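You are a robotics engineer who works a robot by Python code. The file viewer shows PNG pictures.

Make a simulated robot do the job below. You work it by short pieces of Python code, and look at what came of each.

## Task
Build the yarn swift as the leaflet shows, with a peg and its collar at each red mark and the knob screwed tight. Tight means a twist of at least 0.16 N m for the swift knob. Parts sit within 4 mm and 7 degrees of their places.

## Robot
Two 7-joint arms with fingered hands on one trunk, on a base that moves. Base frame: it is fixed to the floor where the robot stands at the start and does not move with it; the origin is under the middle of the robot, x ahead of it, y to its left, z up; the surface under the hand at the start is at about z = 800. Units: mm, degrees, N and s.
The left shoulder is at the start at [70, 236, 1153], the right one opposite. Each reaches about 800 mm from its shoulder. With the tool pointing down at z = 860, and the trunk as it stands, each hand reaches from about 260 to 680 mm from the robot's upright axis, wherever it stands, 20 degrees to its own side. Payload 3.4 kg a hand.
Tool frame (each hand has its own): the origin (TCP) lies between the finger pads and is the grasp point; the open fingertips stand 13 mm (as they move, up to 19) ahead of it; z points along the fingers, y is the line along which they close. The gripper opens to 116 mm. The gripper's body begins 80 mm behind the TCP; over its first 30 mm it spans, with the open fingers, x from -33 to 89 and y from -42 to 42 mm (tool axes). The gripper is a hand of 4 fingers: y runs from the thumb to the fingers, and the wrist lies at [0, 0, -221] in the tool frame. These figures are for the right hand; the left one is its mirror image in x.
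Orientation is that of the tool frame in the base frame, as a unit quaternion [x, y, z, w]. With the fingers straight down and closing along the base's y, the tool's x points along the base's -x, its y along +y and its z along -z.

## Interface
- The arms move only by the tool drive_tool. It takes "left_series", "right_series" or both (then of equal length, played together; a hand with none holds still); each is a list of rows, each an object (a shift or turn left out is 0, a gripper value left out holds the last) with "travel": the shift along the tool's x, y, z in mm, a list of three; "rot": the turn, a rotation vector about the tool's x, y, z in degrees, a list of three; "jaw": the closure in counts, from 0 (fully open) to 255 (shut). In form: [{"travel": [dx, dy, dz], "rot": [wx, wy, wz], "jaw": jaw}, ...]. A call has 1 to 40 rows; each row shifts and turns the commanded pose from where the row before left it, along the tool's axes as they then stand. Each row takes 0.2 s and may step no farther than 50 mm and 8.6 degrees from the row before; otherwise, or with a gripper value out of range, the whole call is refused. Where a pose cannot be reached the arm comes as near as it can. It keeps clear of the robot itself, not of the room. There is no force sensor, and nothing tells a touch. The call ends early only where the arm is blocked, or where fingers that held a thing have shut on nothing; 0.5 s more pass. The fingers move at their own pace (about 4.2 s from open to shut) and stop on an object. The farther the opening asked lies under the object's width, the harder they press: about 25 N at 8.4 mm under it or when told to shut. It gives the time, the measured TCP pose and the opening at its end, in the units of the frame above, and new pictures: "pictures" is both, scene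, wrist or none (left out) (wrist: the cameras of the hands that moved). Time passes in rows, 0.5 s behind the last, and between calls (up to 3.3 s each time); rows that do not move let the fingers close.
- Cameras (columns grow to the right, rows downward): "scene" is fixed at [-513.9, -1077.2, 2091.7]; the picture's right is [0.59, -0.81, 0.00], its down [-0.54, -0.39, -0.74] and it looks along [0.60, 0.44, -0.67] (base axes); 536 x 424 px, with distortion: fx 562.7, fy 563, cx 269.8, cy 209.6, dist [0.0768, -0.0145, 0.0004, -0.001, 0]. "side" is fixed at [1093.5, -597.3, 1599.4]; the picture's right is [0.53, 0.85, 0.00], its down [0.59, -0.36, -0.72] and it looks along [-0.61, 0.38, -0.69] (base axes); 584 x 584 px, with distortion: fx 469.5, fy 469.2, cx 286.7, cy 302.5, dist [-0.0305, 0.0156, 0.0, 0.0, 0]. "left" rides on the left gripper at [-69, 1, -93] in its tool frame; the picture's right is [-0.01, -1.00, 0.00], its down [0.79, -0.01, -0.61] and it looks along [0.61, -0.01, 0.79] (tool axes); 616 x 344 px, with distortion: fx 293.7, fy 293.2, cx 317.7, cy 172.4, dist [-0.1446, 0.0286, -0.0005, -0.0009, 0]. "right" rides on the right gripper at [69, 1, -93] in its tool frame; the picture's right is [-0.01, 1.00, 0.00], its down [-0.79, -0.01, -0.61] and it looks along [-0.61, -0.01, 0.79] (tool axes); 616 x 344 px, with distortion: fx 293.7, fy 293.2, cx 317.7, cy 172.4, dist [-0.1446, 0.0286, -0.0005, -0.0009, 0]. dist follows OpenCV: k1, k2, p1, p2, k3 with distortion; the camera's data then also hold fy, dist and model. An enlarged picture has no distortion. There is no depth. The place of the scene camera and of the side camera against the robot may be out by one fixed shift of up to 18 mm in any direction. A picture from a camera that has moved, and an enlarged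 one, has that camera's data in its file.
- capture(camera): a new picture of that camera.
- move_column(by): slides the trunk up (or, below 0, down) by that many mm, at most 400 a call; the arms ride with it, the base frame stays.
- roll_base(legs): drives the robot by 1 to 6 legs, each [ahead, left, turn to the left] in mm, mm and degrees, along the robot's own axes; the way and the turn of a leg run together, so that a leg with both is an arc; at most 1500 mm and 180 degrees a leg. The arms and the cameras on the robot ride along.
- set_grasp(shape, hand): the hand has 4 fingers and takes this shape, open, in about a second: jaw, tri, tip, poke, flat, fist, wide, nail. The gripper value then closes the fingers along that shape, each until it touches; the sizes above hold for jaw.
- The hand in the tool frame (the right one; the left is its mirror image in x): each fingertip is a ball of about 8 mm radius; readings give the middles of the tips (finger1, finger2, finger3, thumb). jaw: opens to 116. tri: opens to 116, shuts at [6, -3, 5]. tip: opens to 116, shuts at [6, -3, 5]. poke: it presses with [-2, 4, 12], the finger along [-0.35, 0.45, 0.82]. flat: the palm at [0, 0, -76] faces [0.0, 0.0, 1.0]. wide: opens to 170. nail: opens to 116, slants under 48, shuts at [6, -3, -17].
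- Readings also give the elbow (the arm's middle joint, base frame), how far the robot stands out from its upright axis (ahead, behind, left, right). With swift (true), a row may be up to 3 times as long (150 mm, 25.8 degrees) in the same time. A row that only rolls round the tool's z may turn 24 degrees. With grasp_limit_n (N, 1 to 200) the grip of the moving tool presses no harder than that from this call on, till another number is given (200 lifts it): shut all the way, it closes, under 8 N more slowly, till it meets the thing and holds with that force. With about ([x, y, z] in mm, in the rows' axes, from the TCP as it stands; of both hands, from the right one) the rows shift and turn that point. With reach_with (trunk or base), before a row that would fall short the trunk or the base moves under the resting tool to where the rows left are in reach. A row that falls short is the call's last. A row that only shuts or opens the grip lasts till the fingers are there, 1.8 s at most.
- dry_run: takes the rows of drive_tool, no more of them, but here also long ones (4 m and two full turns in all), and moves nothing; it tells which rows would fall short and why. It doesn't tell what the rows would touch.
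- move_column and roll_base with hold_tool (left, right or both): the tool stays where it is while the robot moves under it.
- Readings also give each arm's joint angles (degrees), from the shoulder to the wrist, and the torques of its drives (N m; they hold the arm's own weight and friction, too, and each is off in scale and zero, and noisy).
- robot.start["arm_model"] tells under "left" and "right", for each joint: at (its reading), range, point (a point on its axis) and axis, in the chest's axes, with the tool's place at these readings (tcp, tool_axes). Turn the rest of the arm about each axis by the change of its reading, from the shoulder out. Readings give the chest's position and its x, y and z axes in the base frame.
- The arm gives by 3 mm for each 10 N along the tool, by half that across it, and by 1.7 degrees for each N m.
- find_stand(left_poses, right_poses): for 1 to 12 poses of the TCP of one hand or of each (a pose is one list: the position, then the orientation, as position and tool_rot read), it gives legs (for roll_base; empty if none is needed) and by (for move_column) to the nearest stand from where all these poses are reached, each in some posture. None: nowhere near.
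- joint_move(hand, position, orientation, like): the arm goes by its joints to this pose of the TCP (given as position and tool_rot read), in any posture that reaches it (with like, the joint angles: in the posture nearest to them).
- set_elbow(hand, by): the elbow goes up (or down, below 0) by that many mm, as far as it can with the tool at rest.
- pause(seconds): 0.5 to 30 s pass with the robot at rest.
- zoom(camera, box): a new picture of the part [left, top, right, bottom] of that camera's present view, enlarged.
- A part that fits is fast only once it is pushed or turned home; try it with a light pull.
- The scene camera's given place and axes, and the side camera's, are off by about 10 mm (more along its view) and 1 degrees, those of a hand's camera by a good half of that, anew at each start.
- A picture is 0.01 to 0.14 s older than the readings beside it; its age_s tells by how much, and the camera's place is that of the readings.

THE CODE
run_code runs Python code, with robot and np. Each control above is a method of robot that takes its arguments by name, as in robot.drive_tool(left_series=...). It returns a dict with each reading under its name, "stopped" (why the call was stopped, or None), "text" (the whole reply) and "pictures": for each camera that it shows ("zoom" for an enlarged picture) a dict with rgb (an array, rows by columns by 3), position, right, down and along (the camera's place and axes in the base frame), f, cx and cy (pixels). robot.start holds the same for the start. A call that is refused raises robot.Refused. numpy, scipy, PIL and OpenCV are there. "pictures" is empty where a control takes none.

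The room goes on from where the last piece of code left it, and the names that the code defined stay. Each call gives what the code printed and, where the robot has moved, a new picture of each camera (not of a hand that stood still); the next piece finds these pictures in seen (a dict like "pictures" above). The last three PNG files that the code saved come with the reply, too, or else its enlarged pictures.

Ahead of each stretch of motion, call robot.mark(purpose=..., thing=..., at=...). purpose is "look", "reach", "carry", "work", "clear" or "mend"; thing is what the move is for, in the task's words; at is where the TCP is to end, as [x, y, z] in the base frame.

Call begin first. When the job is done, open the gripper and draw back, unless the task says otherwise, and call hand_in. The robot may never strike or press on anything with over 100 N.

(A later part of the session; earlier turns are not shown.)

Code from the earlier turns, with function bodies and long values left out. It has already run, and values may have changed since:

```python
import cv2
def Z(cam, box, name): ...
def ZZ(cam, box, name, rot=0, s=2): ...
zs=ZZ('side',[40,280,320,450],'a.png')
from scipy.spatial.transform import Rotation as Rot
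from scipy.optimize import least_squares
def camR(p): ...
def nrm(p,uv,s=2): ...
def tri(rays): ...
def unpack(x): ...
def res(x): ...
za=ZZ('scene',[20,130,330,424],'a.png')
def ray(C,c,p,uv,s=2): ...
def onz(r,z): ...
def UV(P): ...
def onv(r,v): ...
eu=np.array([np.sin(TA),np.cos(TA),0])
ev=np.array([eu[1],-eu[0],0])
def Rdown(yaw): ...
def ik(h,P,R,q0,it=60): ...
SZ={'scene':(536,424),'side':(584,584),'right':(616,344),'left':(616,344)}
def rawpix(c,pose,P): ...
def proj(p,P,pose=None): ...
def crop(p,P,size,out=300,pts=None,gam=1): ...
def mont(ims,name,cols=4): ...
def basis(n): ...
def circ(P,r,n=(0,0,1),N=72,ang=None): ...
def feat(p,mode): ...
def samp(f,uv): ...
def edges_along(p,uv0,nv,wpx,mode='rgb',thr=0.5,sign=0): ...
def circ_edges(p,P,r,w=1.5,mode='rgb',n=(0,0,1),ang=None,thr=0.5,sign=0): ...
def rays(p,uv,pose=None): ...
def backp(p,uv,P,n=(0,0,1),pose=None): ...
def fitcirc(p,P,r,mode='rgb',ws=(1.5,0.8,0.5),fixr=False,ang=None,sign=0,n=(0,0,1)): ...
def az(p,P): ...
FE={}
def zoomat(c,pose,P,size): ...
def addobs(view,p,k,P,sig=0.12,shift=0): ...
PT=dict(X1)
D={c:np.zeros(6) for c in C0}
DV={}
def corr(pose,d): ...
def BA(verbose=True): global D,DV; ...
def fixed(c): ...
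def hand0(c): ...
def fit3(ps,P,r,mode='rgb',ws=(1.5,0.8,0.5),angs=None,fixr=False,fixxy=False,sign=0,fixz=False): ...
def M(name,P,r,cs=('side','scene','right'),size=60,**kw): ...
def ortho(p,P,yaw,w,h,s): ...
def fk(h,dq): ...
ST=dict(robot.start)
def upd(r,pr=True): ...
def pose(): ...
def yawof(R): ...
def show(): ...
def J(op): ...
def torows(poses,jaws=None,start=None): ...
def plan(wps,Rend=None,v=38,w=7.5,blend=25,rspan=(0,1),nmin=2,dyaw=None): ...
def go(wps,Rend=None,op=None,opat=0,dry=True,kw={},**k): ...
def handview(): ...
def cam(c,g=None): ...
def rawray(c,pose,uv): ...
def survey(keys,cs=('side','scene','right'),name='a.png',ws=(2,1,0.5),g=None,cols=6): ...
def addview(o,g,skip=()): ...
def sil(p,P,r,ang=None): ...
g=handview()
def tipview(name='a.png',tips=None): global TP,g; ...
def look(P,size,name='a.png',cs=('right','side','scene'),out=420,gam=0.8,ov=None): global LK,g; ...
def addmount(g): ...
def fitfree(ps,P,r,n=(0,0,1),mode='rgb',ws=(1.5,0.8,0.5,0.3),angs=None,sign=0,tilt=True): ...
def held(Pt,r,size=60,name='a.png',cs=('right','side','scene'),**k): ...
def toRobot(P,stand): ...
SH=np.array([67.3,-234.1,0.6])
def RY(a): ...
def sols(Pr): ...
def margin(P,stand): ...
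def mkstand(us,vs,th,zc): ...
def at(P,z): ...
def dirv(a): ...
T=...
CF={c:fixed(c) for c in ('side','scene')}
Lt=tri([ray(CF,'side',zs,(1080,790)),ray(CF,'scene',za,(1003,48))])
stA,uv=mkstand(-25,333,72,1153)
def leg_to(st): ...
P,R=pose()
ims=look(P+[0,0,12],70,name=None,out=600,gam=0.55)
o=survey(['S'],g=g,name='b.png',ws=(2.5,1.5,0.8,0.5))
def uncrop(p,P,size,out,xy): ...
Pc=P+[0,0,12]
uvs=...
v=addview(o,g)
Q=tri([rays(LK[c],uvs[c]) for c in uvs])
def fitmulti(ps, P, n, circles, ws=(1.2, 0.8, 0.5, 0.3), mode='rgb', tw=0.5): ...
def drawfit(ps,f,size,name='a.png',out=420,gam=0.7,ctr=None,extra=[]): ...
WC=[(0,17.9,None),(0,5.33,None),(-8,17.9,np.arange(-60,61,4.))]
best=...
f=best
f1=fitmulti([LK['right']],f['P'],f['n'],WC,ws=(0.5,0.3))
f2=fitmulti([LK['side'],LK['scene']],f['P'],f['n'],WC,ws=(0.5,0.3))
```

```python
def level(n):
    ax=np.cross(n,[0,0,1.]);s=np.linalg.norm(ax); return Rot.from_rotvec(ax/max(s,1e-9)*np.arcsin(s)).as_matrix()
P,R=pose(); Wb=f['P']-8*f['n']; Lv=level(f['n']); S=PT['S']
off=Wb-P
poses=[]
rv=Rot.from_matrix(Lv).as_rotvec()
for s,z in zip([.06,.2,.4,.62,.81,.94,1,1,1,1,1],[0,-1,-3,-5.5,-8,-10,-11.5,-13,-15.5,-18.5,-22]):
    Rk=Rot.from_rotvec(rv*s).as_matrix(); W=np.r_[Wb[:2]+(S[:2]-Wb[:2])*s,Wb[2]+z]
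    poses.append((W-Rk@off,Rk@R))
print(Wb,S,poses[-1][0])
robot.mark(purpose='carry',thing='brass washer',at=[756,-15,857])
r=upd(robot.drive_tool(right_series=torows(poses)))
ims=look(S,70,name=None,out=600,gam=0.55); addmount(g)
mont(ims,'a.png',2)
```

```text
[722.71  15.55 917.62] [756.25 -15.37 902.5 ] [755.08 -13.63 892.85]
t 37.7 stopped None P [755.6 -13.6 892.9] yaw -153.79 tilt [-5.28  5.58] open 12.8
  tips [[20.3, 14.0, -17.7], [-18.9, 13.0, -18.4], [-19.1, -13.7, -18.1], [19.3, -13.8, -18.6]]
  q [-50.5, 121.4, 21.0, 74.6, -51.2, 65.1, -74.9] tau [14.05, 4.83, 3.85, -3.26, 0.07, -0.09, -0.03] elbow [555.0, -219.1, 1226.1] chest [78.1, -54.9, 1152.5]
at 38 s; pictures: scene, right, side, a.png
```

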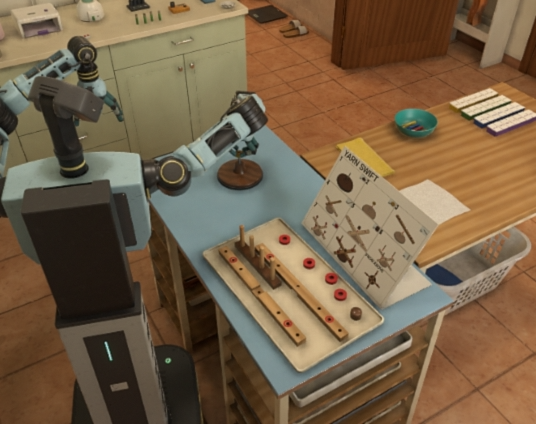

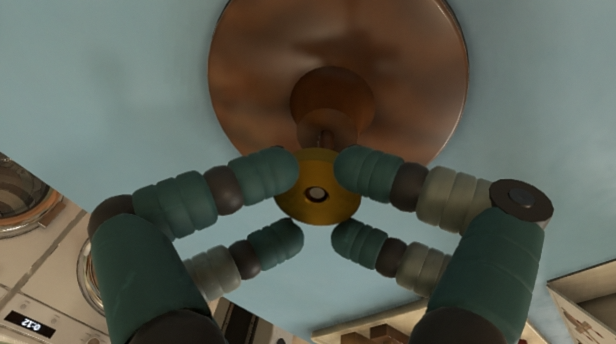

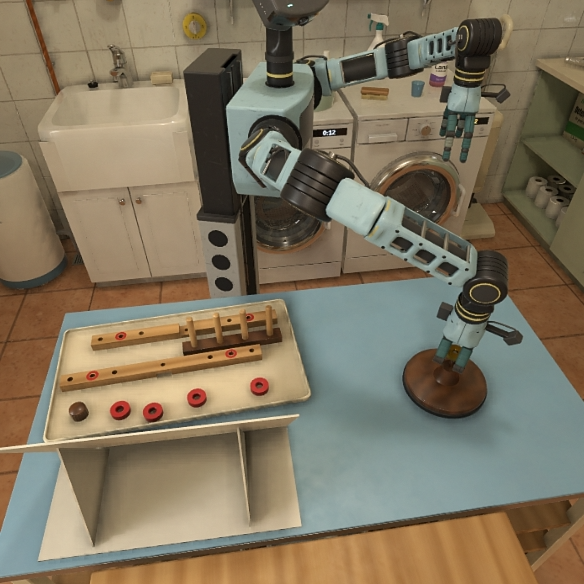

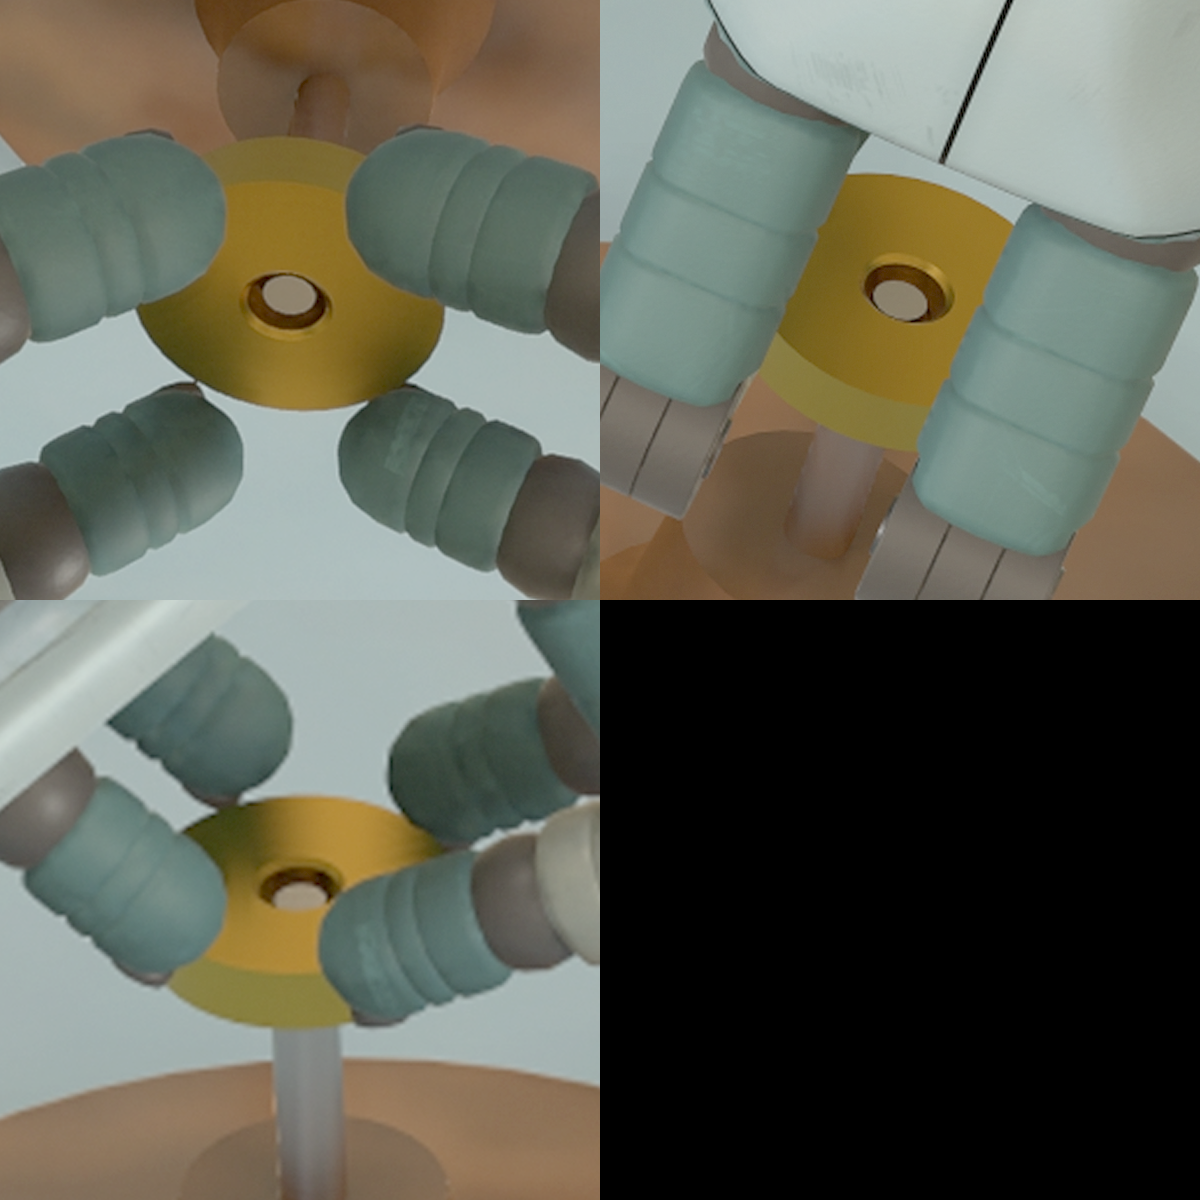

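```python
def steps(ds,jaws=None,**kw):
    P,R=pose(); poses=[]
    for d in ds:
        P=P+(np.array([0,0,d]) if np.isscalar(d) else np.array(d)); poses.append((P,R))
    return upd(robot.drive_tool(right_series=torows(poses,jaws),**kw))
o=survey(['S'],cs=('right',),g=g,name=None,ws=(1.2,0.8,0.5))
if o: addview(o,g)
r=steps([-4,-8,-9,-8,-4.5,-2,0],[None]*6+[J(32)])
ims=look(S-[0,0,35],70,name='a.png',gam=0.55); addmount(g)
f=fitmulti(list(LK.values()),S-[0,0,34.6],[0,0,1],WC); print(f['P'],np.degrees(f['n'][:2]),f['k'],f['N'])
```

```text
right S [-0.04  1.41  0.  ] r 3.04 n 72 
t 39.9 stopped None P [755.6 -14.3 856.2] yaw -153.67 tilt [-5.29  5.58] open 30.9
  tips [[19.1, 23.9, -17.6], [-19.2, 24.3, -17.2], [-18.3, -24.4, -17.0], [18.9, -22.7, -16.9]]
  q [-57.2, 122.2, 22.1, 73.0, -49.8, 60.3, -76.4] tau [14.5, 3.63, 3.34, -3.27, 0.06, 0.02, -0.07] elbow [560.5, -205.4, 1215.6] chest [78.0, -54.8, 1152.5]
[756.26 -15.03 868.04] [-0.05 -0.11] 251 325
at 40 s; pictures: scene, right, side, a.png
```

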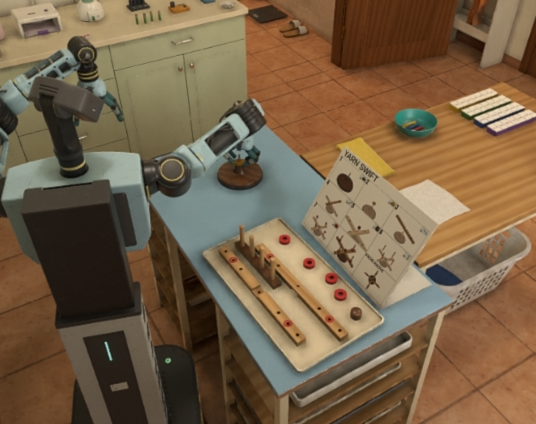

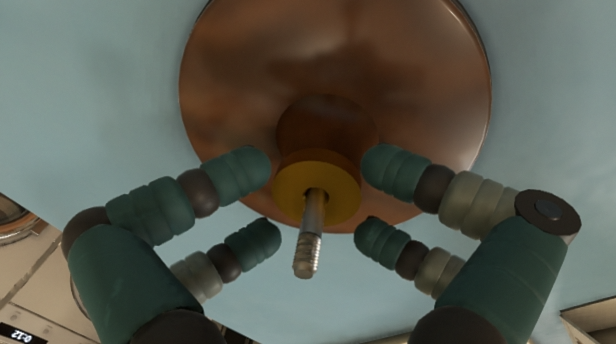

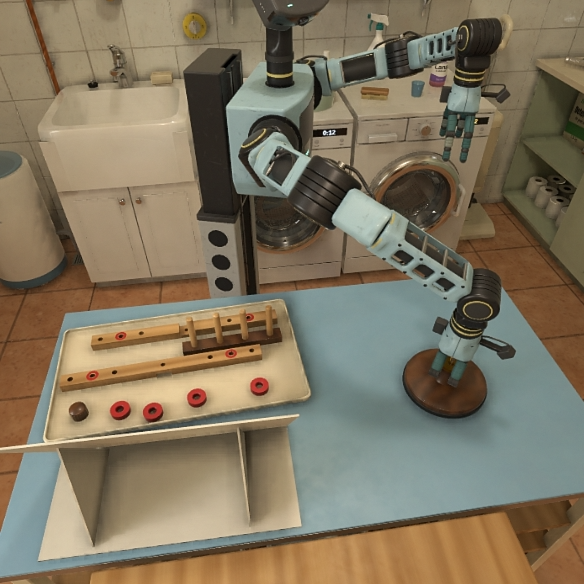

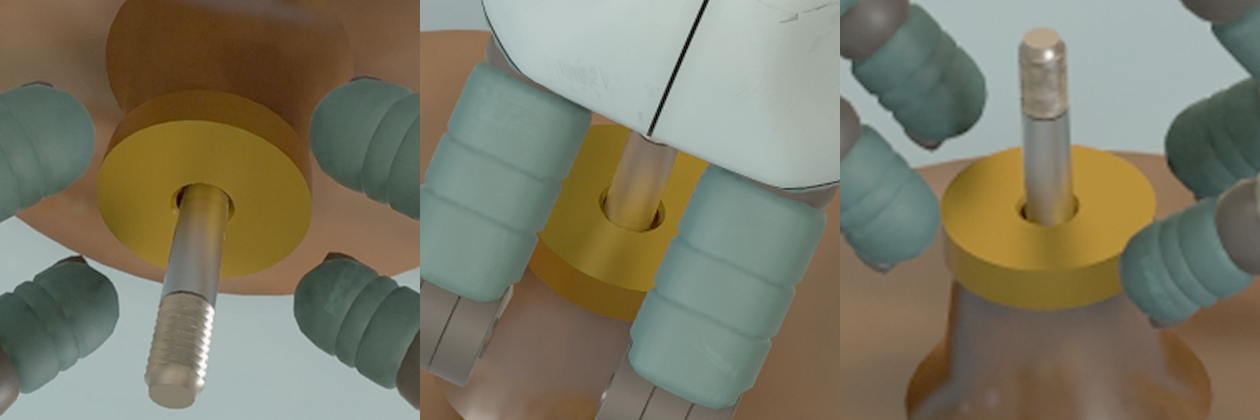

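```python
o=survey(['S'],cs=('right',),g=g,name=None,ws=(1.5,0.8,0.5))
PT['WS']=f['P'].copy();FE['WS']=FE['W2']
o.update(survey(['WS'],cs=('right','scene'),g=g,name=None,ws=(1.2,0.8,0.5)))
addview(o,g); BA(False)
def shoulder():
    A=np.array(ST['chest axes']); return np.array(ST['chest position'])+SH@A
def arc(A,B,z0,z1=None,n=6,bulge=0.6):
    z1=z0 if z1 is None else z1
    s=shoulder()[:2];a=A[:2]-s;b=B[:2]-s;ta=np.arctan2(a[1],a[0]);tb=np.arctan2(b[1],b[0]);out=[]
    for t in np.linspace(0,1,n+1):
        r=np.linalg.norm(a)*(1-t)+np.linalg.norm(b)*t;th=ta+(tb-ta)*t
        q=bulge*(s+r*np.array([np.cos(th),np.sin(th)]))+(1-bulge)*(A[:2]*(1-t)+B[:2]*t); out.append(np.r_[q,z0+(z1-z0)*t])
    return out
def safe(rows):
    t=robot.dry_run(right_series=rows)['text']; ok='every row is in reach' in t
    print(len(rows),'rows', 'ok' if ok else t); return ok
def run(wps,Rend=None,op=None,opat=0,kw={},**k):
    poses=plan(wps,Rend,**k); jaws=[None]*len(poses)
    if op is not None: jaws[min(opat,len(poses)-1)]=J(op)
    rows=torows(poses,jaws)
    if not safe(rows): raise RuntimeError('not in reach')
    return upd(robot.drive_tool(right_series=rows,**kw))
print(shoulder(),PT['LC'])
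dL=PT['L1']-PT['L6'];yL=np.degrees(np.arctan2(dL[1],dL[0]))
robot.mark(purpose='clear',thing='brass washer',at=[756,-14,940])
upd(robot.set_grasp(shape='jaw',hand='right'),False)
robot.mark(purpose='reach',thing='lower arm (notch up)',at=[float(PT['LC'][0]),float(PT['LC'][1]),821])
P,R=pose()
r=run(arc(P,PT['LC'],945,bulge=0.8)+[at(PT['LC'],858)],Rdown(yL),op=46,opat=4,dyaw=yL-206,blend=50,rspan=(0.03,0.9),w=8.3)
g=handview();addmount(g)
o=survey(['L1','L2','L3','LC','L4','L5','L6','S','WS','U2','U5','P3','P4'],g=g)
```

```text
right S [0.33 1.13 0.  ] r 2.98 n 65 
right WS [0.44 1.23 0.  ] r 17.93 n 67 
scene WS [-0.    0.05  0.  ] r 17.96 n 59 
[ 296.52 -162.42 1152.48] [ 339.16 -412.67  814.88]
23 rows right hand would fall short: row 20, 21, 22, 23 (row 20: the arm would meet the robot's body; short by 18.0 mm and 3.0 degrees; another posture of the arm reaches the last pose; with reach_with the robot looks for a place from which the rows are in reach)
right fingertips at the last pose, as now bent (base frame): [[272.0, -407.0, 853.0], [285.0, -371.0, 853.0], [405.0, -415.0, 854.0], [393.0, -451.0, 854.0]]
Traceback (most recent call last):
  File "code40", line 30, in <module>
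    r=run(arc(P,PT['LC'],945,bulge=0.8)+[at(PT['LC'],858)],Rdown(yL),op=46,opat=4,dyaw=yL-206,blend=50,rspan=(0.03,0.9),w=8.3)
  File "code40", line 22, in run
    if not safe(rows): raise RuntimeError('not in reach')
                       ^^^^^^^^^^^^^^^^^^^^^^^^^^^^^^^^^^
RuntimeError: not in reach
at 41 s; pictures: scene, right, side, 412_zoom.png, 413_zoom.png, 414_zoom.png
```

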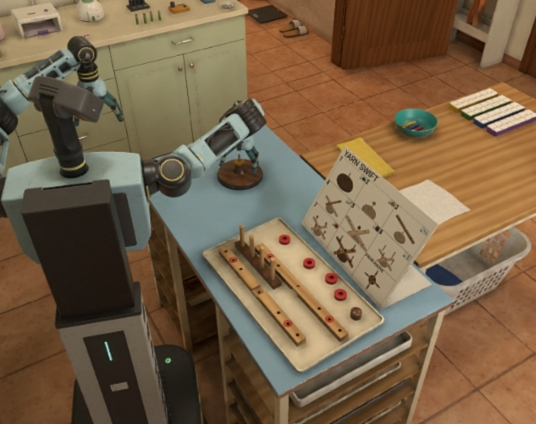

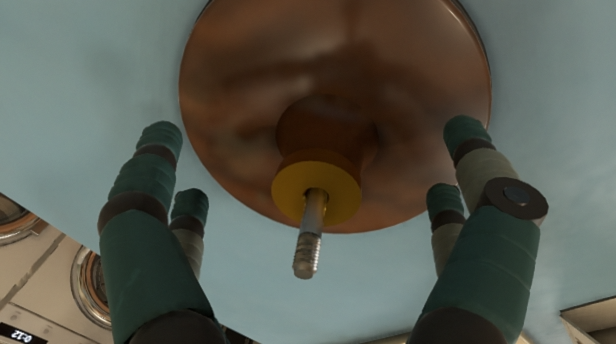

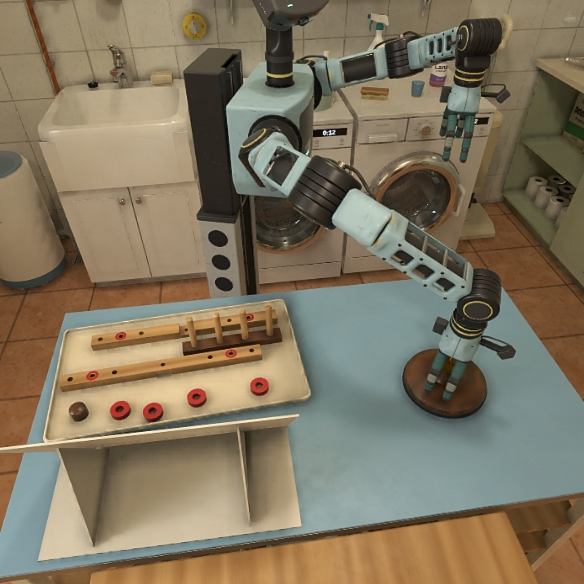

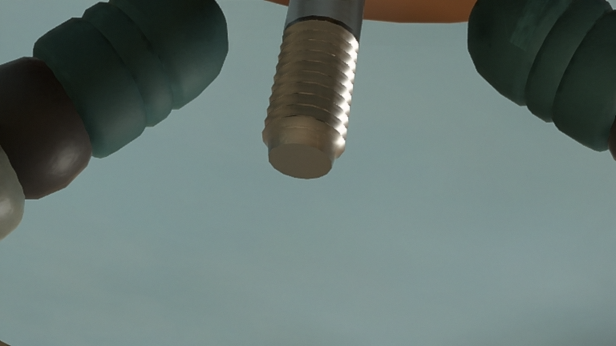

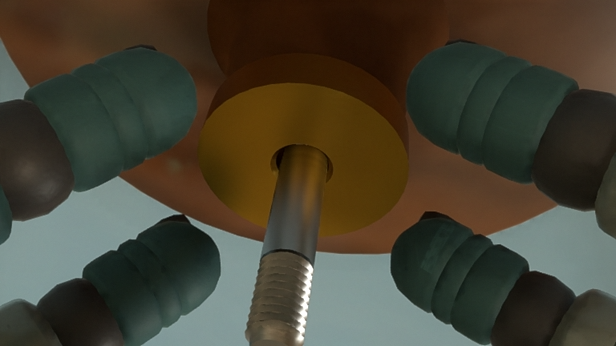

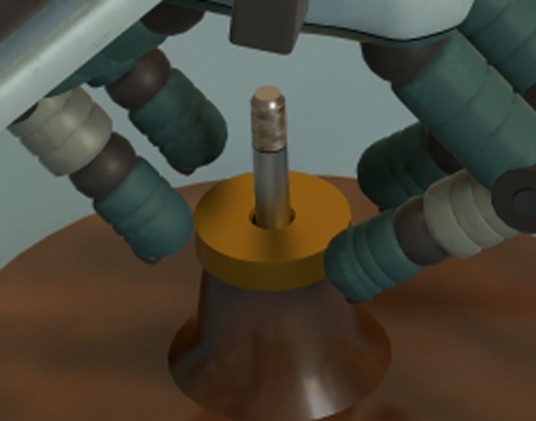

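```python
def test(wps,Rend=None,**k):
    rows=torows(plan(wps,Rend,**k)); t=robot.dry_run(right_series=rows[:40])['text'].split('\n')[0]; print(len(rows),t[:170]); return 'every row' in t
P,R=pose(); LC=PT['LC']; aL=dirv(yL)
kw=dict(dyaw=yL-206,blend=50,rspan=(0.03,0.8),w=8.3)
for off in (0,-45,-70,45):
    G=LC+aL*off
    print('off',off)
    test(arc(P,G,945,bulge=0.8)+[at(G,821)],Rdown(yL),**kw)
    test(arc(P,G,945,bulge=1.2)[:-1]+[at(G+[10,-20,0],930),at(G,870),at(G,821)],Rdown(yL),**kw)
    test(arc(P,G,980,1040,bulge=1.2)+[at(G,821)],Rdown(yL),**kw)
G=PT['UC']-45*aL
test(arc(P,G,945,bulge=0.6)+[at(G,821)],Rdown(yL),**kw)
G=PT['K']
test(arc(P,G,945,bulge=0.0)+[at(G,821)],Rdown(yL),**kw)
```

```text
off 0
24 right hand would fall short: row 20, 21, 22, 23, 24 (row 20: the arm would meet the robot's body; short by 18.0 mm and 0.0 degrees; another posture of the arm reaches the
25 right hand would fall short: row 22, 23, 24, 25 (row 22: the arm would meet the robot's body; short by 38.0 mm and 0.0 degrees; another posture of the arm reaches the las
29 right hand would fall short: row 17, 18, 19, 20, 21, 22, 23, 24, 25, 26, 27, 28 (row 17: joint 2, 6 at its end (1 is at the shoulder); short by 24.0 mm and 4.0 degrees; a
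off -45
25 right hand would fall short: row 21, 22, 23, 24, 25 (row 21: the arm would meet the robot's body; short by 10.0 mm and 0.0 degrees; another posture of the arm reaches the
27 right hand would fall short: row 24, 25, 26, 27 (row 24: the arm would meet the robot's body; short by 31.0 mm and 0.0 degrees; another posture of the arm reaches the las
30 right hand would fall short: row 18, 19, 20, 21, 22, 23, 24, 25, 26, 27, 28, 29 (row 18: joint 2, 6 at its end (1 is at the shoulder); short by 35.0 mm and 6.0 degrees; a
off -70
26 right hand would fall short: row 22, 23, 24, 25, 26 (row 22: the arm would meet the robot's body; short by 9.0 mm and 0.0 degrees; another posture of the arm reaches the 
27 every row is in reach
31 right hand would fall short: row 18, 19, 20, 21, 22, 23, 24, 25, 26, 27, 28, 29, 30 (row 18: joint 2, 6 at its end (1 is at the shoulder); short by 8.0 mm and 1.0 degrees
off 45
24 right hand would fall short: row 19, 20, 23 (row 19: joint 1, 4, 6 at its end (1 is at the shoulder); short by 25.0 mm and 3.0 degrees; another posture of the arm reaches
24 right hand would fall short: row 21, 22, 23, 24 (row 21: the arm would meet the robot's body; short by 36.0 mm and 0.0 degrees; another posture of the arm reaches the las
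28 right hand would fall short: row 16, 17, 18, 19, 20, 21, 22, 23, 24, 25, 26, 27, 28 (row 16: joint 2, 6 at its end (1 is at the shoulder); short by 11.0 mm and 2.0 degree
25 every row is in reach
27 every row is in reach
at 41 s; pictures: scene, side
```

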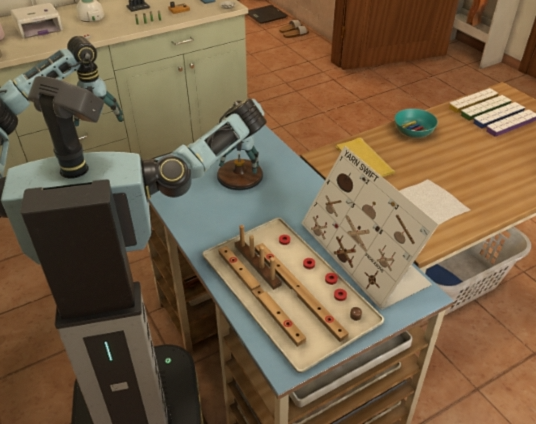

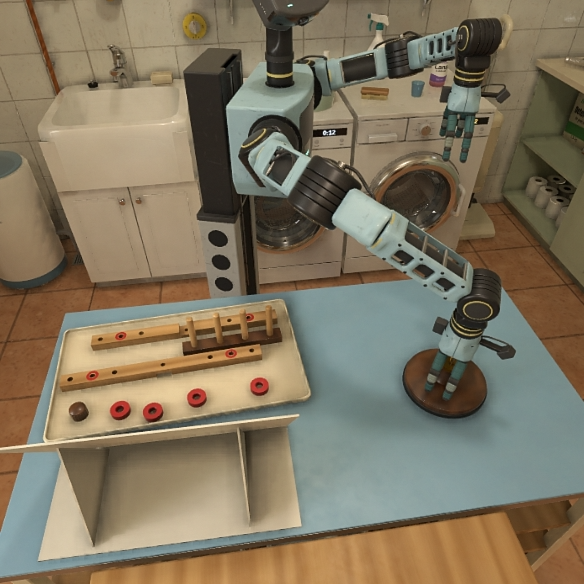

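```python
def rt(G,zin,zout,bulge,pre=(10,-20),post=(10,-10)):
    a=arc(P,G,945,zin,bulge=bulge)[:-1]+[at(G+[pre[0],pre[1],0],zin-10),at(G,865),at(G,821)]
    p1=plan(a,Rdown(yL),dyaw=yL-206,blend=50,rspan=(0.03,0.8),w=12,v=48)
    b=[at(G,870),at(G+[post[0],post[1],0],zout)]+arc(G,S,zout,bulge=bulge)[1:]
    rows=torows(p1+[(q,Rdown(yL)) for q in b]); t=robot.dry_run(right_series=rows[:40])['text'].split('\n')[0]; print(len(p1),len(rows),t[:130])
for off in (0,-45,-70):
    G=LC+aL*off
    for bulge,pre in ((1.0,(30,-30)),(1.4,(30,-50)),(1.8,(50,-70))):
        print(off,bulge,end=' '); rt(G,930,935,bulge,pre)
```

```text
0 1.0 20 28 right hand would fall short: row 17, 18, 19, 20, 21, 22 (row 17: the arm would meet the robot's body; short by 7.0 mm and 0.0 degr
0 1.4 21 29 every row is in reach
0 1.8 23 31 every row is in reach
-45 1.0 21 29 right hand would fall short: row 19, 20, 21, 22, 23 (row 19: the arm would meet the robot's body; short by 45.0 mm and 0.0 degrees
-45 1.4 22 30 every row is in reach
-45 1.8 24 32 every row is in reach
-70 1.0 21 29 right hand would fall short: row 19, 20, 21, 22, 23 (row 19: the arm would meet the robot's body; short by 33.0 mm and 0.0 degrees
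-70 1.4 23 31 every row is in reach
-70 1.8 25 33 every row is in reach
at 41 s; pictures: scene, side
```

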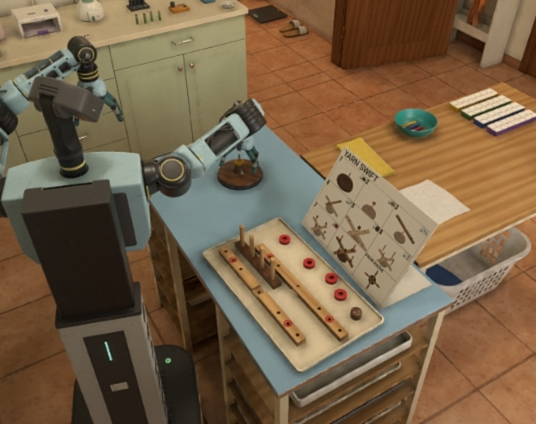

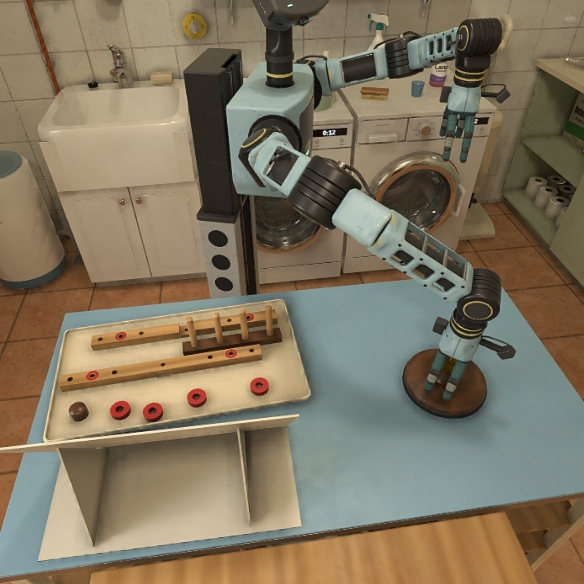

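```python
G=LC-42*aL
robot.mark(purpose='reach',thing='lower arm (notch up)',at=[float(G[0]),float(G[1]),821])
for bulge,pre in ((1.3,(30,-35)),(1.4,(30,-50)),(1.6,(40,-55)),(1.8,(50,-70))):
    a=arc(P,G,945,938,bulge=bulge)[:-1]+[at(G+[pre[0],pre[1],0],920),at(G,865),at(G,850)]
    kw=dict(dyaw=yL-206,blend=50,rspan=(0.03,0.85),w=8.3,v=42)
    if test(a+[at(G,821)],Rdown(yL),**kw) and test(a,Rdown(yL),**kw): break
print(np.array([UV(q) for q in a]))
r=run(a,Rdown(yL),op=46,opat=4,**kw)
g=handview();addmount(g)
o=survey(['L1','L2','L3','LC','L4','L5','L6','S','WS','U2','U5','P3','P4'],g=g)
```

```text
24 every row is in reach
24 every row is in reach
[[ 294.27  696.09  945.  ]
 [ 150.27  771.5   943.83]
 [   6.71  789.95  942.67]
 [-119.22  757.68  941.5 ]
 [-214.01  685.69  940.33]
 [-269.01  588.14  939.17]
 [-300.73  522.11  920.  ]
 [-280.96  480.46  865.  ]
 [-280.96  480.46  850.  ]]
24 rows ok
t 47.0 stopped None P [ 322.2 -449.6  850.7] yaw 69.96 tilt [ 0.16 -0.03] open 46.6
  tips [[19.2, 31.1, 4.4], [-19.5, 30.9, 5.3], [-19.2, -30.7, 4.9], [19.1, -30.5, 3.8]]
  q [-7.2, 127.7, -131.1, 129.6, 77.0, 39.0, -126.0] tau [-4.89, 5.88, -2.55, -1.96, -0.05, -0.01, 0.0] elbow [469.4, -318.7, 1304.9] chest [77.3, -56.4, 1153.1]
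side L1 [1.74 3.08 0.  ] r 8.94 n 15 BAD
side L2 [-0.11  0.04  0.  ] r 12.34 n 46 
side L3 [0.02 0.04 0.  ] r 5.51 n 72 
side LC [-0.1   0.04  0.  ] r 4.67 n 57 
side L4 [-0.05  0.01  0.  ] r 5.52 n 72 
side L5 [-0.13  0.03  0.  ] r 12.36 n 72 
side L6 [-0.07  0.07  0.  ] r 5.52 n 72 
side S [-0.05  0.02  0.  ] r 2.99 n 64 
side WS [-0.16 -0.04  0.  ] r 17.98 n 68 
side U2 [-0.07  0.02  0.  ] r 12.36 n 72 
side U5 [-0.1   0.03  0.  ] r 12.37 n 72 
side P3 [-0.14  0.07  0.  ] r 4.49 n 63 
side P4 [-0.26  0.07  0.  ] r 4.51 n 60 
scene L1 [-0.02  0.04  0.  ] r 5.52 n 71 
scene L2 [-0.02  0.03  0.  ] r 12.32 n 72 
scene L3 [-0.05  0.04  0.  ] r 5.55 n 72 
scene LC [-0.11  0.5   0.  ] r 5.12 n 24 BAD
scene L4 [-0.07  0.01  0.  ] r 5.54 n 72 
scene L5 [-0.01  0.05  0.  ] r 12.33 n 72 
scene L6 [-0.08  0.06  0.  ] r 5.56 n 72 
scene S [0.03 0.02 0.  ] r 2.96 n 63 
scene WS [ 0.01 -0.01  0.  ] r 17.97 n 64 
scene U2 [0.17 0.93 0.  ] r 12.33 n 18 BAD
scene U5 [-0.06  0.06  0.  ] r 12.34 n 72 
scene P3 [-1.57  0.29  0.  ] r 4.93 n 35 BAD
scene P4 [-1.27 -0.36  0.  ] r 2.64 n 26 BAD
right L1 [-0.83 -1.52  0.  ] r 5.24 n 53 
right L2 [-0.77 -1.18  0.  ] r 12.35 n 72 
right L3 [-0.72 -1.15  0.  ] r 5.51 n 66 
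right LC [-0.62 -1.05  0.  ] r 4.79 n 64 
right L4 [-0.69 -1.11  0.  ] r 5.56 n 67 
right U2 [-0.02 -0.66  0.  ] r 14.27 n 8 BAD
at 47 s; pictures: scene, right, side, a.png
```

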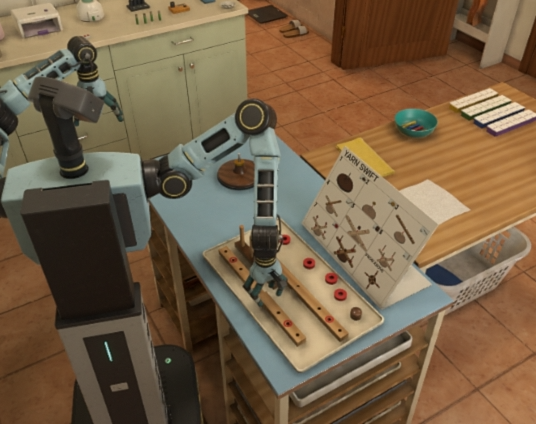

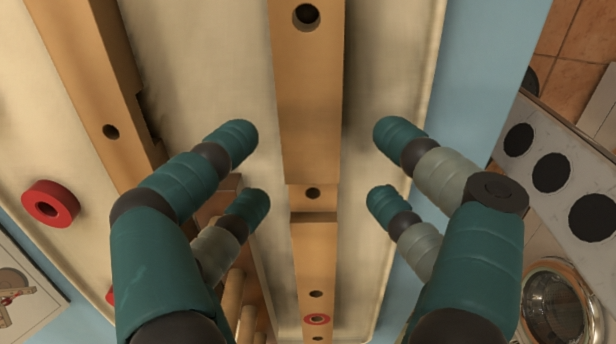

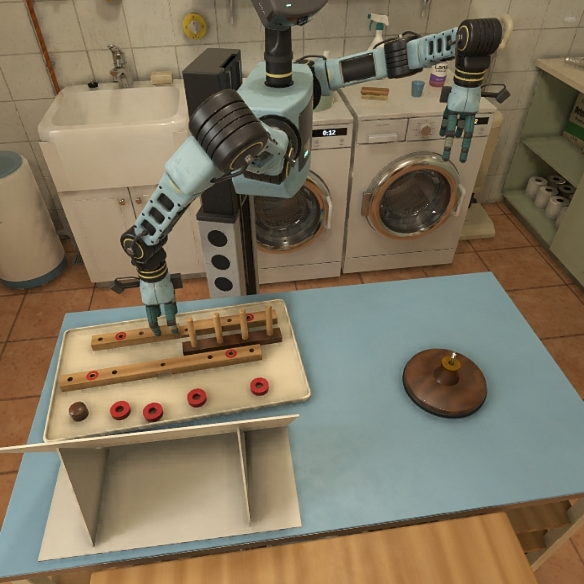

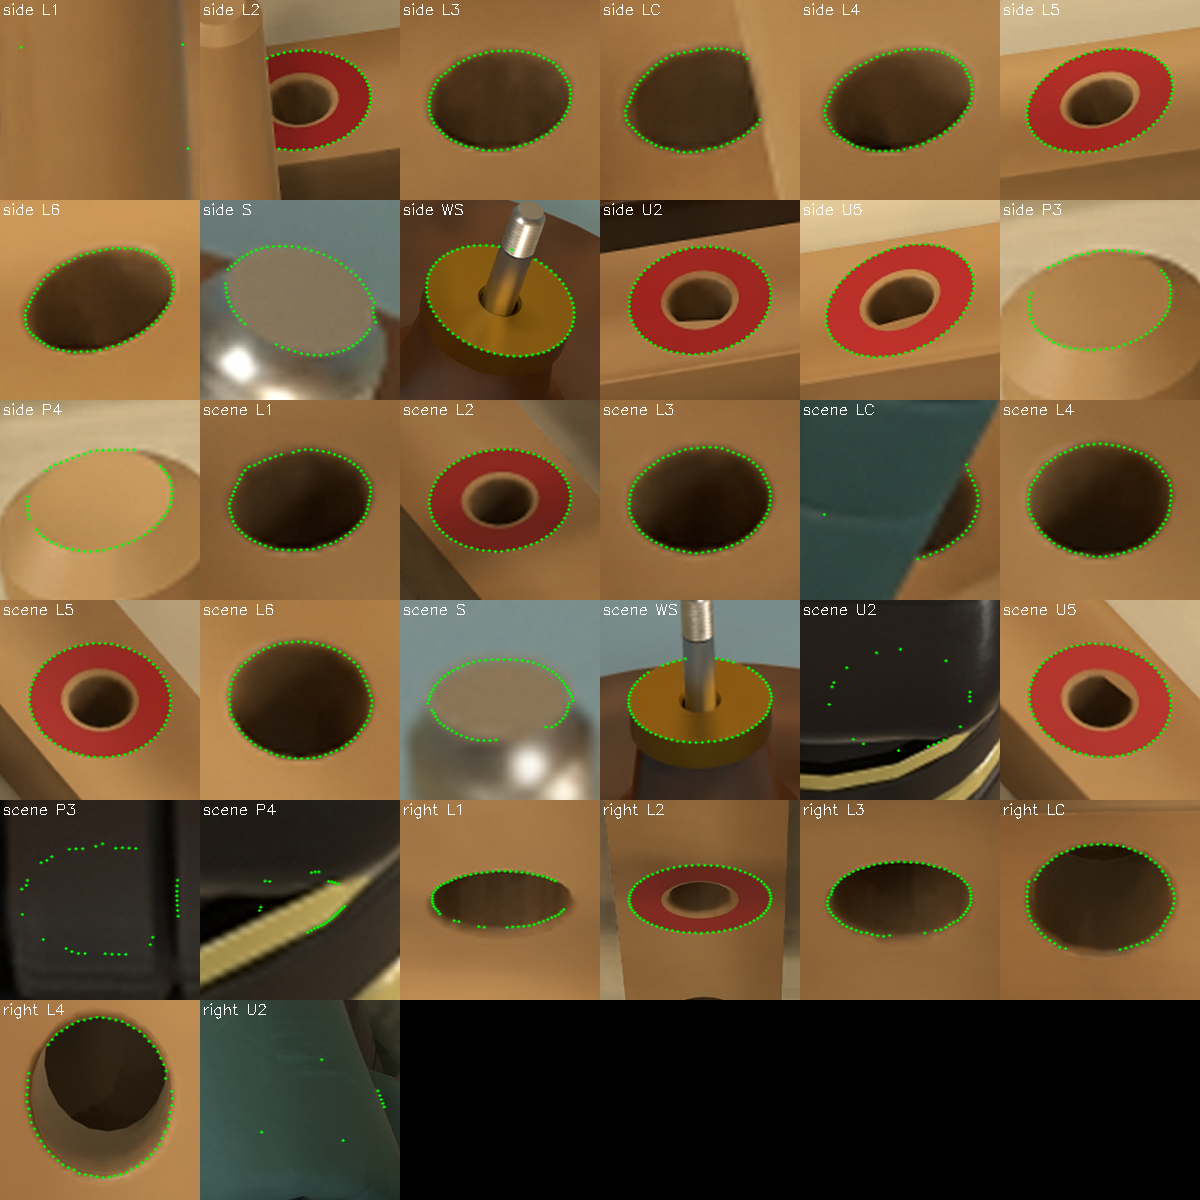

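```python
addview(o,g,skip=[('right','L1')]); BA(False)
p=robot.zoom(camera='side',box=[40,280,320,450])['pictures']['zoom']
print('leaflet shift px',cv2.phaseCorrelate(zs['rgb'][385:560,380:570].mean(2),p['rgb'][385:560,380:570].mean(2)))
LC=PT['LC'];G=LC-42*aL
r=run([at(G,838),at(G,821.5)],Rdown(yL),v=10,blend=8)
r=upd(robot.drive_tool(right_series=[{'jaw':255},{}],grasp_limit_n=22))
robot.mark(purpose='carry',thing='lower arm (notch up)',at=[742,-55,884])
r=steps([4,9,12,8])
ARM={'L1':190.2,'L2':145.1,'L3':100.1,'L4':-100.1,'L5':-145.1,'L6':-190.2}
print({k:round(float((PT[k]-LC)@aL),2) for k in ARM})
def armfit(C,yaw,pitch=0,cs=('side','scene','right'),name='a.png',centre=-10.15,ws=(3,1.5,0.8,0.5),wr=1.0):
    # C: centre of the top face. returns the arm's pose from its holes and rings
    global g
    g=handview(); Rm=Rot.from_euler('ZY',[yaw,-pitch],degrees=True); got=[];ims=[]
    feats=[((s*145.1,0,0.45),12.35,'red',-1) for s in (1,-1)]+[((s*d,0,0),5.53,'rgb',1) for s in (1,-1) for d in (100.1,190.2)]
    if centre is not None: feats.append(((0,0,centre),4.7,'rgb',0))
    def solve(C,Rm,got):
        def rs(x):
            Rn=Rm*Rot.from_rotvec(np.radians(x[3:6]));r=[]
            for c,p,uv,l in got:
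                Q=x[:3]+Rn.apply(l)+(x[6:9] if c=='right' else 0); d=(Q-p['pose'][0])@p['pose'][1][:,2]; r+=list((proj(p,Q)-uv)*d/p['f']*(wr if c=='right' else 1))
            return np.r_[r,x[3]*0.1,x[6:9]*0.15,(x[:3]-C)*0.002]
        s=least_squares(rs,np.r_[C,np.zeros(6)],loss='soft_l1',f_scale=0.2); return s.x[:3],Rm*Rot.from_rotvec(np.radians(s.x[3:6])),s
    for stage in (feats[:2],feats[2:]):
        for c in cs:
            ps=cam(c,g)
            for l,r,mode,sg in stage:
                Q=C+Rm.apply(l);uv,d=rawpix(c,ps,Q);q=ps[1].T@(Q-ps[0])
                if d<0 or np.linalg.norm(q[:2]/q[2])>1.5 or not(0<uv[0]<SZ[c][0] and 0<uv[1]<SZ[c][1]): continue
                p=zoomat(c,ps,Q,max(3.4*r,30));f=fitcirc(p,Q,r,mode,sign=sg,ws=ws if mode=='red' else (1.5,0.8,0.5))
                if f is None: continue
                ok=f['n']>=40 and abs(f['r']-r)<0.25+0.02*r
                if ok: got.append((c,p,proj(p,f['P']),l))
                im=crop(p,f['P'],r*2.8,160,[(f['e'],(0,255,0) if ok else (0,0,255))]);cv2.putText(im,c+' %d'%l[0],(2,14),0,0.5,(255,255,255));ims.append(im)
        if len(got)>=3: C,Rm,s=solve(C,Rm,got)
    if name: mont(ims,name,8)
    e=Rm.as_euler('ZYX',degrees=True); print('arm C',C,'yaw %.2f pitch %.2f roll %.2f'%(e[0],-e[1],e[2]),'n',len(got),'maxres %.2f'%np.abs(s.fun).max(),'handoff',s.x[6:9])
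    return C,Rm.as_matrix()
P,R=pose(); Ca,Ra=armfit(P+42*aL+[0,0,3.5],yL); print(R.T@(Ca-P))
```

```text
leaflet shift px ((0.002739952308488114, 0.0015916380091596238), 0.9771708335928024)
6 rows ok
t 48.9 stopped None P [ 326.9 -452.8  821.3] yaw 69.38 tilt [-0.07  0.09] open 46.6
  tips [[19.2, 31.1, 4.4], [-19.5, 30.9, 5.3], [-19.2, -30.7, 4.9], [19.1, -30.5, 3.8]]
  q [-2.9, 122.9, -131.2, 126.6, 82.3, 36.6, -128.4] tau [-5.14, 6.83, -2.63, -1.34, 0.04, 0.01, -0.09] elbow [466.1, -335.2, 1285.7] chest [77.3, -56.4, 1153.1]
t 50.6 stopped None P [ 326.9 -452.9  821. ] yaw 69.38 tilt [-0.07  0.09] open 26.7
  tips [[19.2, 21.0, 4.0], [-18.8, 21.1, 4.3], [-19.6, -19.1, 4.3], [19.0, -19.4, 3.3]]
  q [-2.9, 122.9, -131.2, 126.5, 82.3, 36.7, -128.4] tau [-6.56, 6.37, -2.88, -1.73, -0.05, 0.12, 0.05] elbow [466.1, -335.2, 1285.7] chest [77.4, -56.6, 1153.1]
t 51.9 stopped None P [ 325.3 -451.5  854.3] yaw 69.38 tilt [-0.09 -0.07] open 26.7
  tips [[19.2, 21.0, 4.0], [-18.8, 21.1, 4.3], [-19.6, -19.1, 4.3], [19.0, -19.4, 3.3]]
  q [-8.2, 128.2, -130.4, 129.1, 75.5, 39.2, -123.6] tau [-6.3, 6.85, -2.59, -2.23, -0.09, 0.17, 0.03] elbow [472.7, -315.2, 1305.4] chest [77.4, -56.3, 1153.0]
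{'L1': 189.88, 'L2': 145.0, 'L3': 99.94, 'L4': -100.02, 'L5': -144.9, 'L6': -189.96}
arm C [ 339.55 -412.9   857.1 ] yaw 69.93 pitch -0.98 roll 0.07 n 16 maxres 0.46 handoff [-0.53  0.44  1.45]
[-41.14   0.26  -2.86]
at 52 s; pictures: scene, right, side, a.png
```

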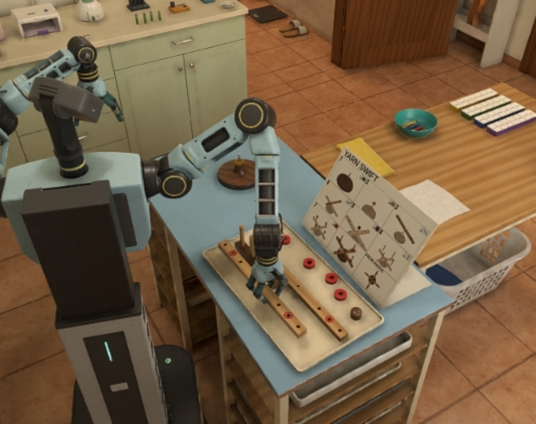

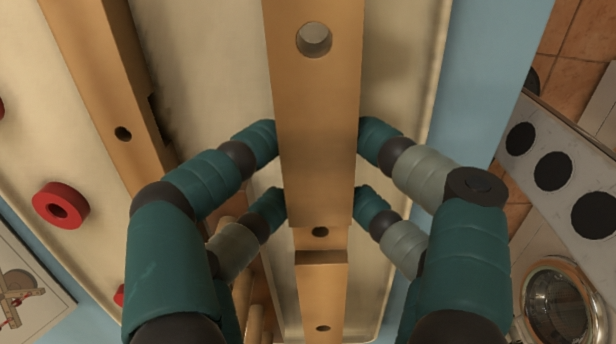

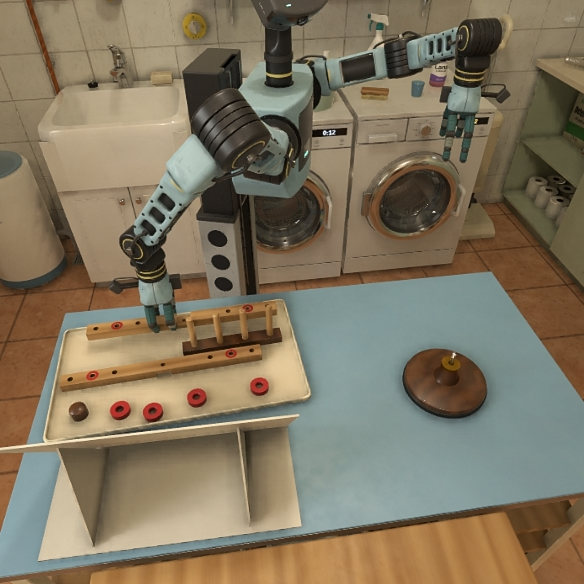

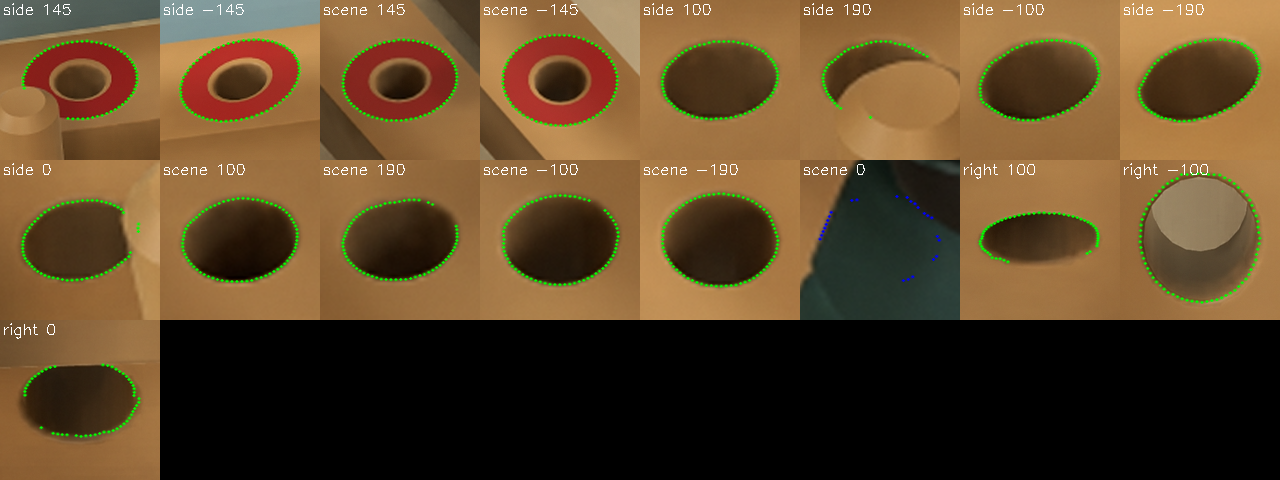

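```python
def leafdist(Q):
    u,v,z=UV(Q); a=np.array([755,802.]);b=np.array([901,1063.]);w=np.array([v,z]);t=np.clip((w-a)@(b-a)/((b-a)@(b-a)),0,1)
    return np.hypot(np.linalg.norm(w-a-t*(b-a)),max(0,u+44,-465-u))
HP=np.array([[x,y,z] for x in (-30,30) for y,z in ((-45,13),(45,13),(-68,-35),(68,-35))]+[[98,0,-95],[-55,0,-85]]+[[55*np.cos(a),55*np.sin(a),z] for a in np.arange(0,6.2,0.78) for z in (-130,-220)],float)
def leafcheck(poses,extra=()):
    pts=np.vstack([HP]+[np.array(e,float)[None] for e in extra]); d=min(leafdist(P+R@q) for P,R in poses for q in pts); print('leaflet clearance %.0f'%d); return d
def Rz(a): return Rot.from_euler('z',a,degrees=True).as_matrix()
def handfor(Cn,Rn,Cc,Rc):
    P,R=pose(); Dm=Rn@Rc.T; return Cn+Dm@(P-Cc),Dm@R
S=PT['S']; P,R=pose()
Pt,Rt=handfor(at(S,S[2]+26),Rz(52),Ca,Ra); print(Pt)
for bulge in (0.7,0.9,1.1,1.3):
    a=[at(P,900)]+arc(P+[10,-8,0],Pt,946,bulge=bulge)+[Pt]; kw=dict(blend=45,v=36,rspan=(0.3,0.9))
    if test(a,Rt,**kw): break
if leafcheck(plan(a,Rt,**kw),[(-253,0,17),(170,0,17)])>25:
    r=run(a,Rt,**kw)
    Ca,Ra=armfit(at(S,S[2]+26),52); addmount(g)
    o=survey(['S'],cs=('side','scene'),name=None); _=look(S+[0,0,8],80,name='b.png')
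    print('bottom hole - spindle',Ca-20*Ra[:,2]-S)
```

```text
[730.76 -46.76 925.19]
22 right hand would fall short: row 8, 9, 10, 11, 12, 13, 14, 15, 16, 17, 18, 19, 20, 21 (row 8: joint 1, 2 at its end (1 is at the shoulder); short by 25.0 mm and 1.0 degre
23 right hand would fall short: row 9, 10, 11, 12, 13, 14, 15, 16, 17, 18, 19, 20, 21, 22 (row 9: joint 1, 2 at its end (1 is at the shoulder); short by 25.0 mm and 1.0 degr
24 right hand would fall short: row 10, 11, 12, 13, 14, 15, 16, 17, 18, 19, 20, 21, 22, 23 (row 10: joint 1, 2 at its end (1 is at the shoulder); short by 12.0 mm and 0.0 de
25 right hand would fall short: row 12, 13, 14, 15, 16, 17, 18, 19, 20, 21, 22, 23, 24 (row 12: joint 1, 2 at its end (1 is at the shoulder); short by 23.0 mm and 1.0 degree
leaflet clearance 22
at 52 s; pictures: scene, side
```

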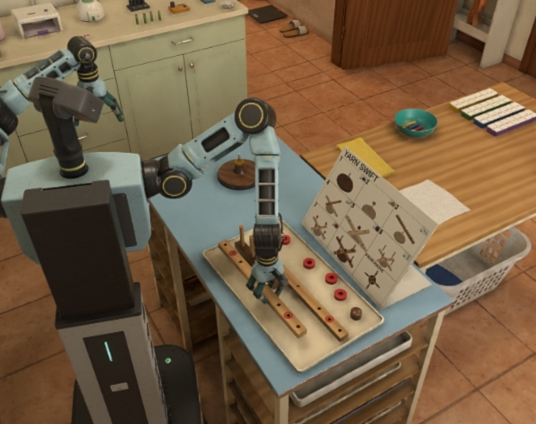

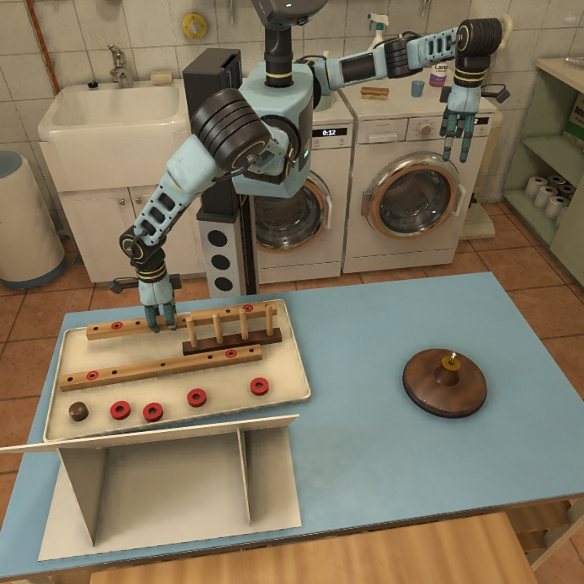

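```python
def W_(u,v,z): return u*eu+v*ev+[0,0,z]
print(UV(P),UV(Pt))
cands={}
for nm,mid in {'a':[(-280,600),(-150,690),(50,710)],'b':[(-300,650),(-150,720),(50,720)],'c':[(-290,570),(-220,690),(-100,735),(100,740)],'d':[(-320,700),(-100,725)],'e':[(-280,690),(-100,700)],'f':[(-360,620),(-300,700),(-100,720)]}.items():
    a=[at(P,930)]+[W_(-285,520,946)]+[W_(u,v,946) for u,v in mid]+[at(Pt,946),Pt]
    for vv in (36,48):
        kw=dict(blend=60,v=vv,rspan=(0.5,0.95)); print(nm,vv,end=' '); ok=test(a,Rt,**kw)
        if ok: cands[nm,vv]=(a,kw); leafcheck(plan(a,Rt,**kw),[(-253,0,17),(170,0,17)])
```

```text
[-280.15  480.82  854.3 ] [254.51 686.6  925.19]
a 36 24 right hand would fall short: row 11, 12, 13, 14, 15, 16, 17, 18, 19, 20, 21, 22, 23 (row 11: joint 1, 2 at its end (1 is at the shoulder); short by 29.0 mm and 0.0 degree
a 48 18 right hand would fall short: row 8, 9, 10, 11, 12, 13, 14, 15, 16, 17 (row 8: joint 1, 2 at its end (1 is at the shoulder); short by 19.0 mm and 0.0 degrees; another post
b 36 25 right hand would fall short: row 13, 14, 15, 16, 17, 18, 19, 20, 21, 22, 23, 24 (row 13: joint 1, 2 at its end (1 is at the shoulder); short by 36.0 mm and 1.0 degrees; a
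b 48 19 right hand would fall short: row 10, 11, 12, 13, 14, 15, 16, 17, 18 (row 10: joint 2 at its end (1 is at the shoulder); short by 44.0 mm and 1.0 degrees; another posture 
c 36 25 right hand would fall short: row 12, 13, 14, 15, 16, 17, 18, 19, 20, 21, 22, 23, 24 (row 12: joint 1, 2 at its end (1 is at the shoulder); short by 13.0 mm and 0.0 degree
c 48 19 right hand would fall short: row 9, 10, 11, 12, 13, 14, 15, 16, 17, 18 (row 9: joint 1, 2 at its end (1 is at the shoulder); short by 5.0 mm and 0.0 degrees; another post
d 36 26 right hand would fall short: row 14, 15, 16, 17, 18, 19, 20, 21, 22, 23, 24, 25 (row 14: joint 1, 2 at its end (1 is at the shoulder); short by 24.0 mm and 1.0 degrees; a
d 48 21 right hand would fall short: row 11, 12, 13, 14, 15, 16, 17, 18, 19, 20 (row 11: joint 1, 2 at its end (1 is at the shoulder); short by 11.0 mm and 0.0 degrees; another p
e 36 25 right hand would fall short: row 12, 13, 14, 15, 16, 17, 18, 19, 20, 21, 22, 23, 24 (row 12: joint 1, 2 at its end (1 is at the shoulder); short by 8.0 mm and 0.0 degrees
e 48 19 right hand would fall short: row 10, 11, 12, 13, 14, 15, 16, 17, 18 (row 10: joint 1, 2 at its end (1 is at the shoulder); short by 49.0 mm and 1.0 degrees; another postu
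f 36 27 right hand would fall short: row 15, 16, 17, 18, 19, 20, 21, 22, 23, 24, 25, 26 (row 15: joint 2 at its end (1 is at the shoulder); short by 33.0 mm and 2.0 degrees; anot
f 48 21 right hand would fall short: row 12, 13, 14, 15, 16, 17, 18, 19, 20 (row 12: joint 1, 2 at its end (1 is at the shoulder); short by 49.0 mm and 2.0 degrees; another postu
at 52 s; pictures: scene, side
```

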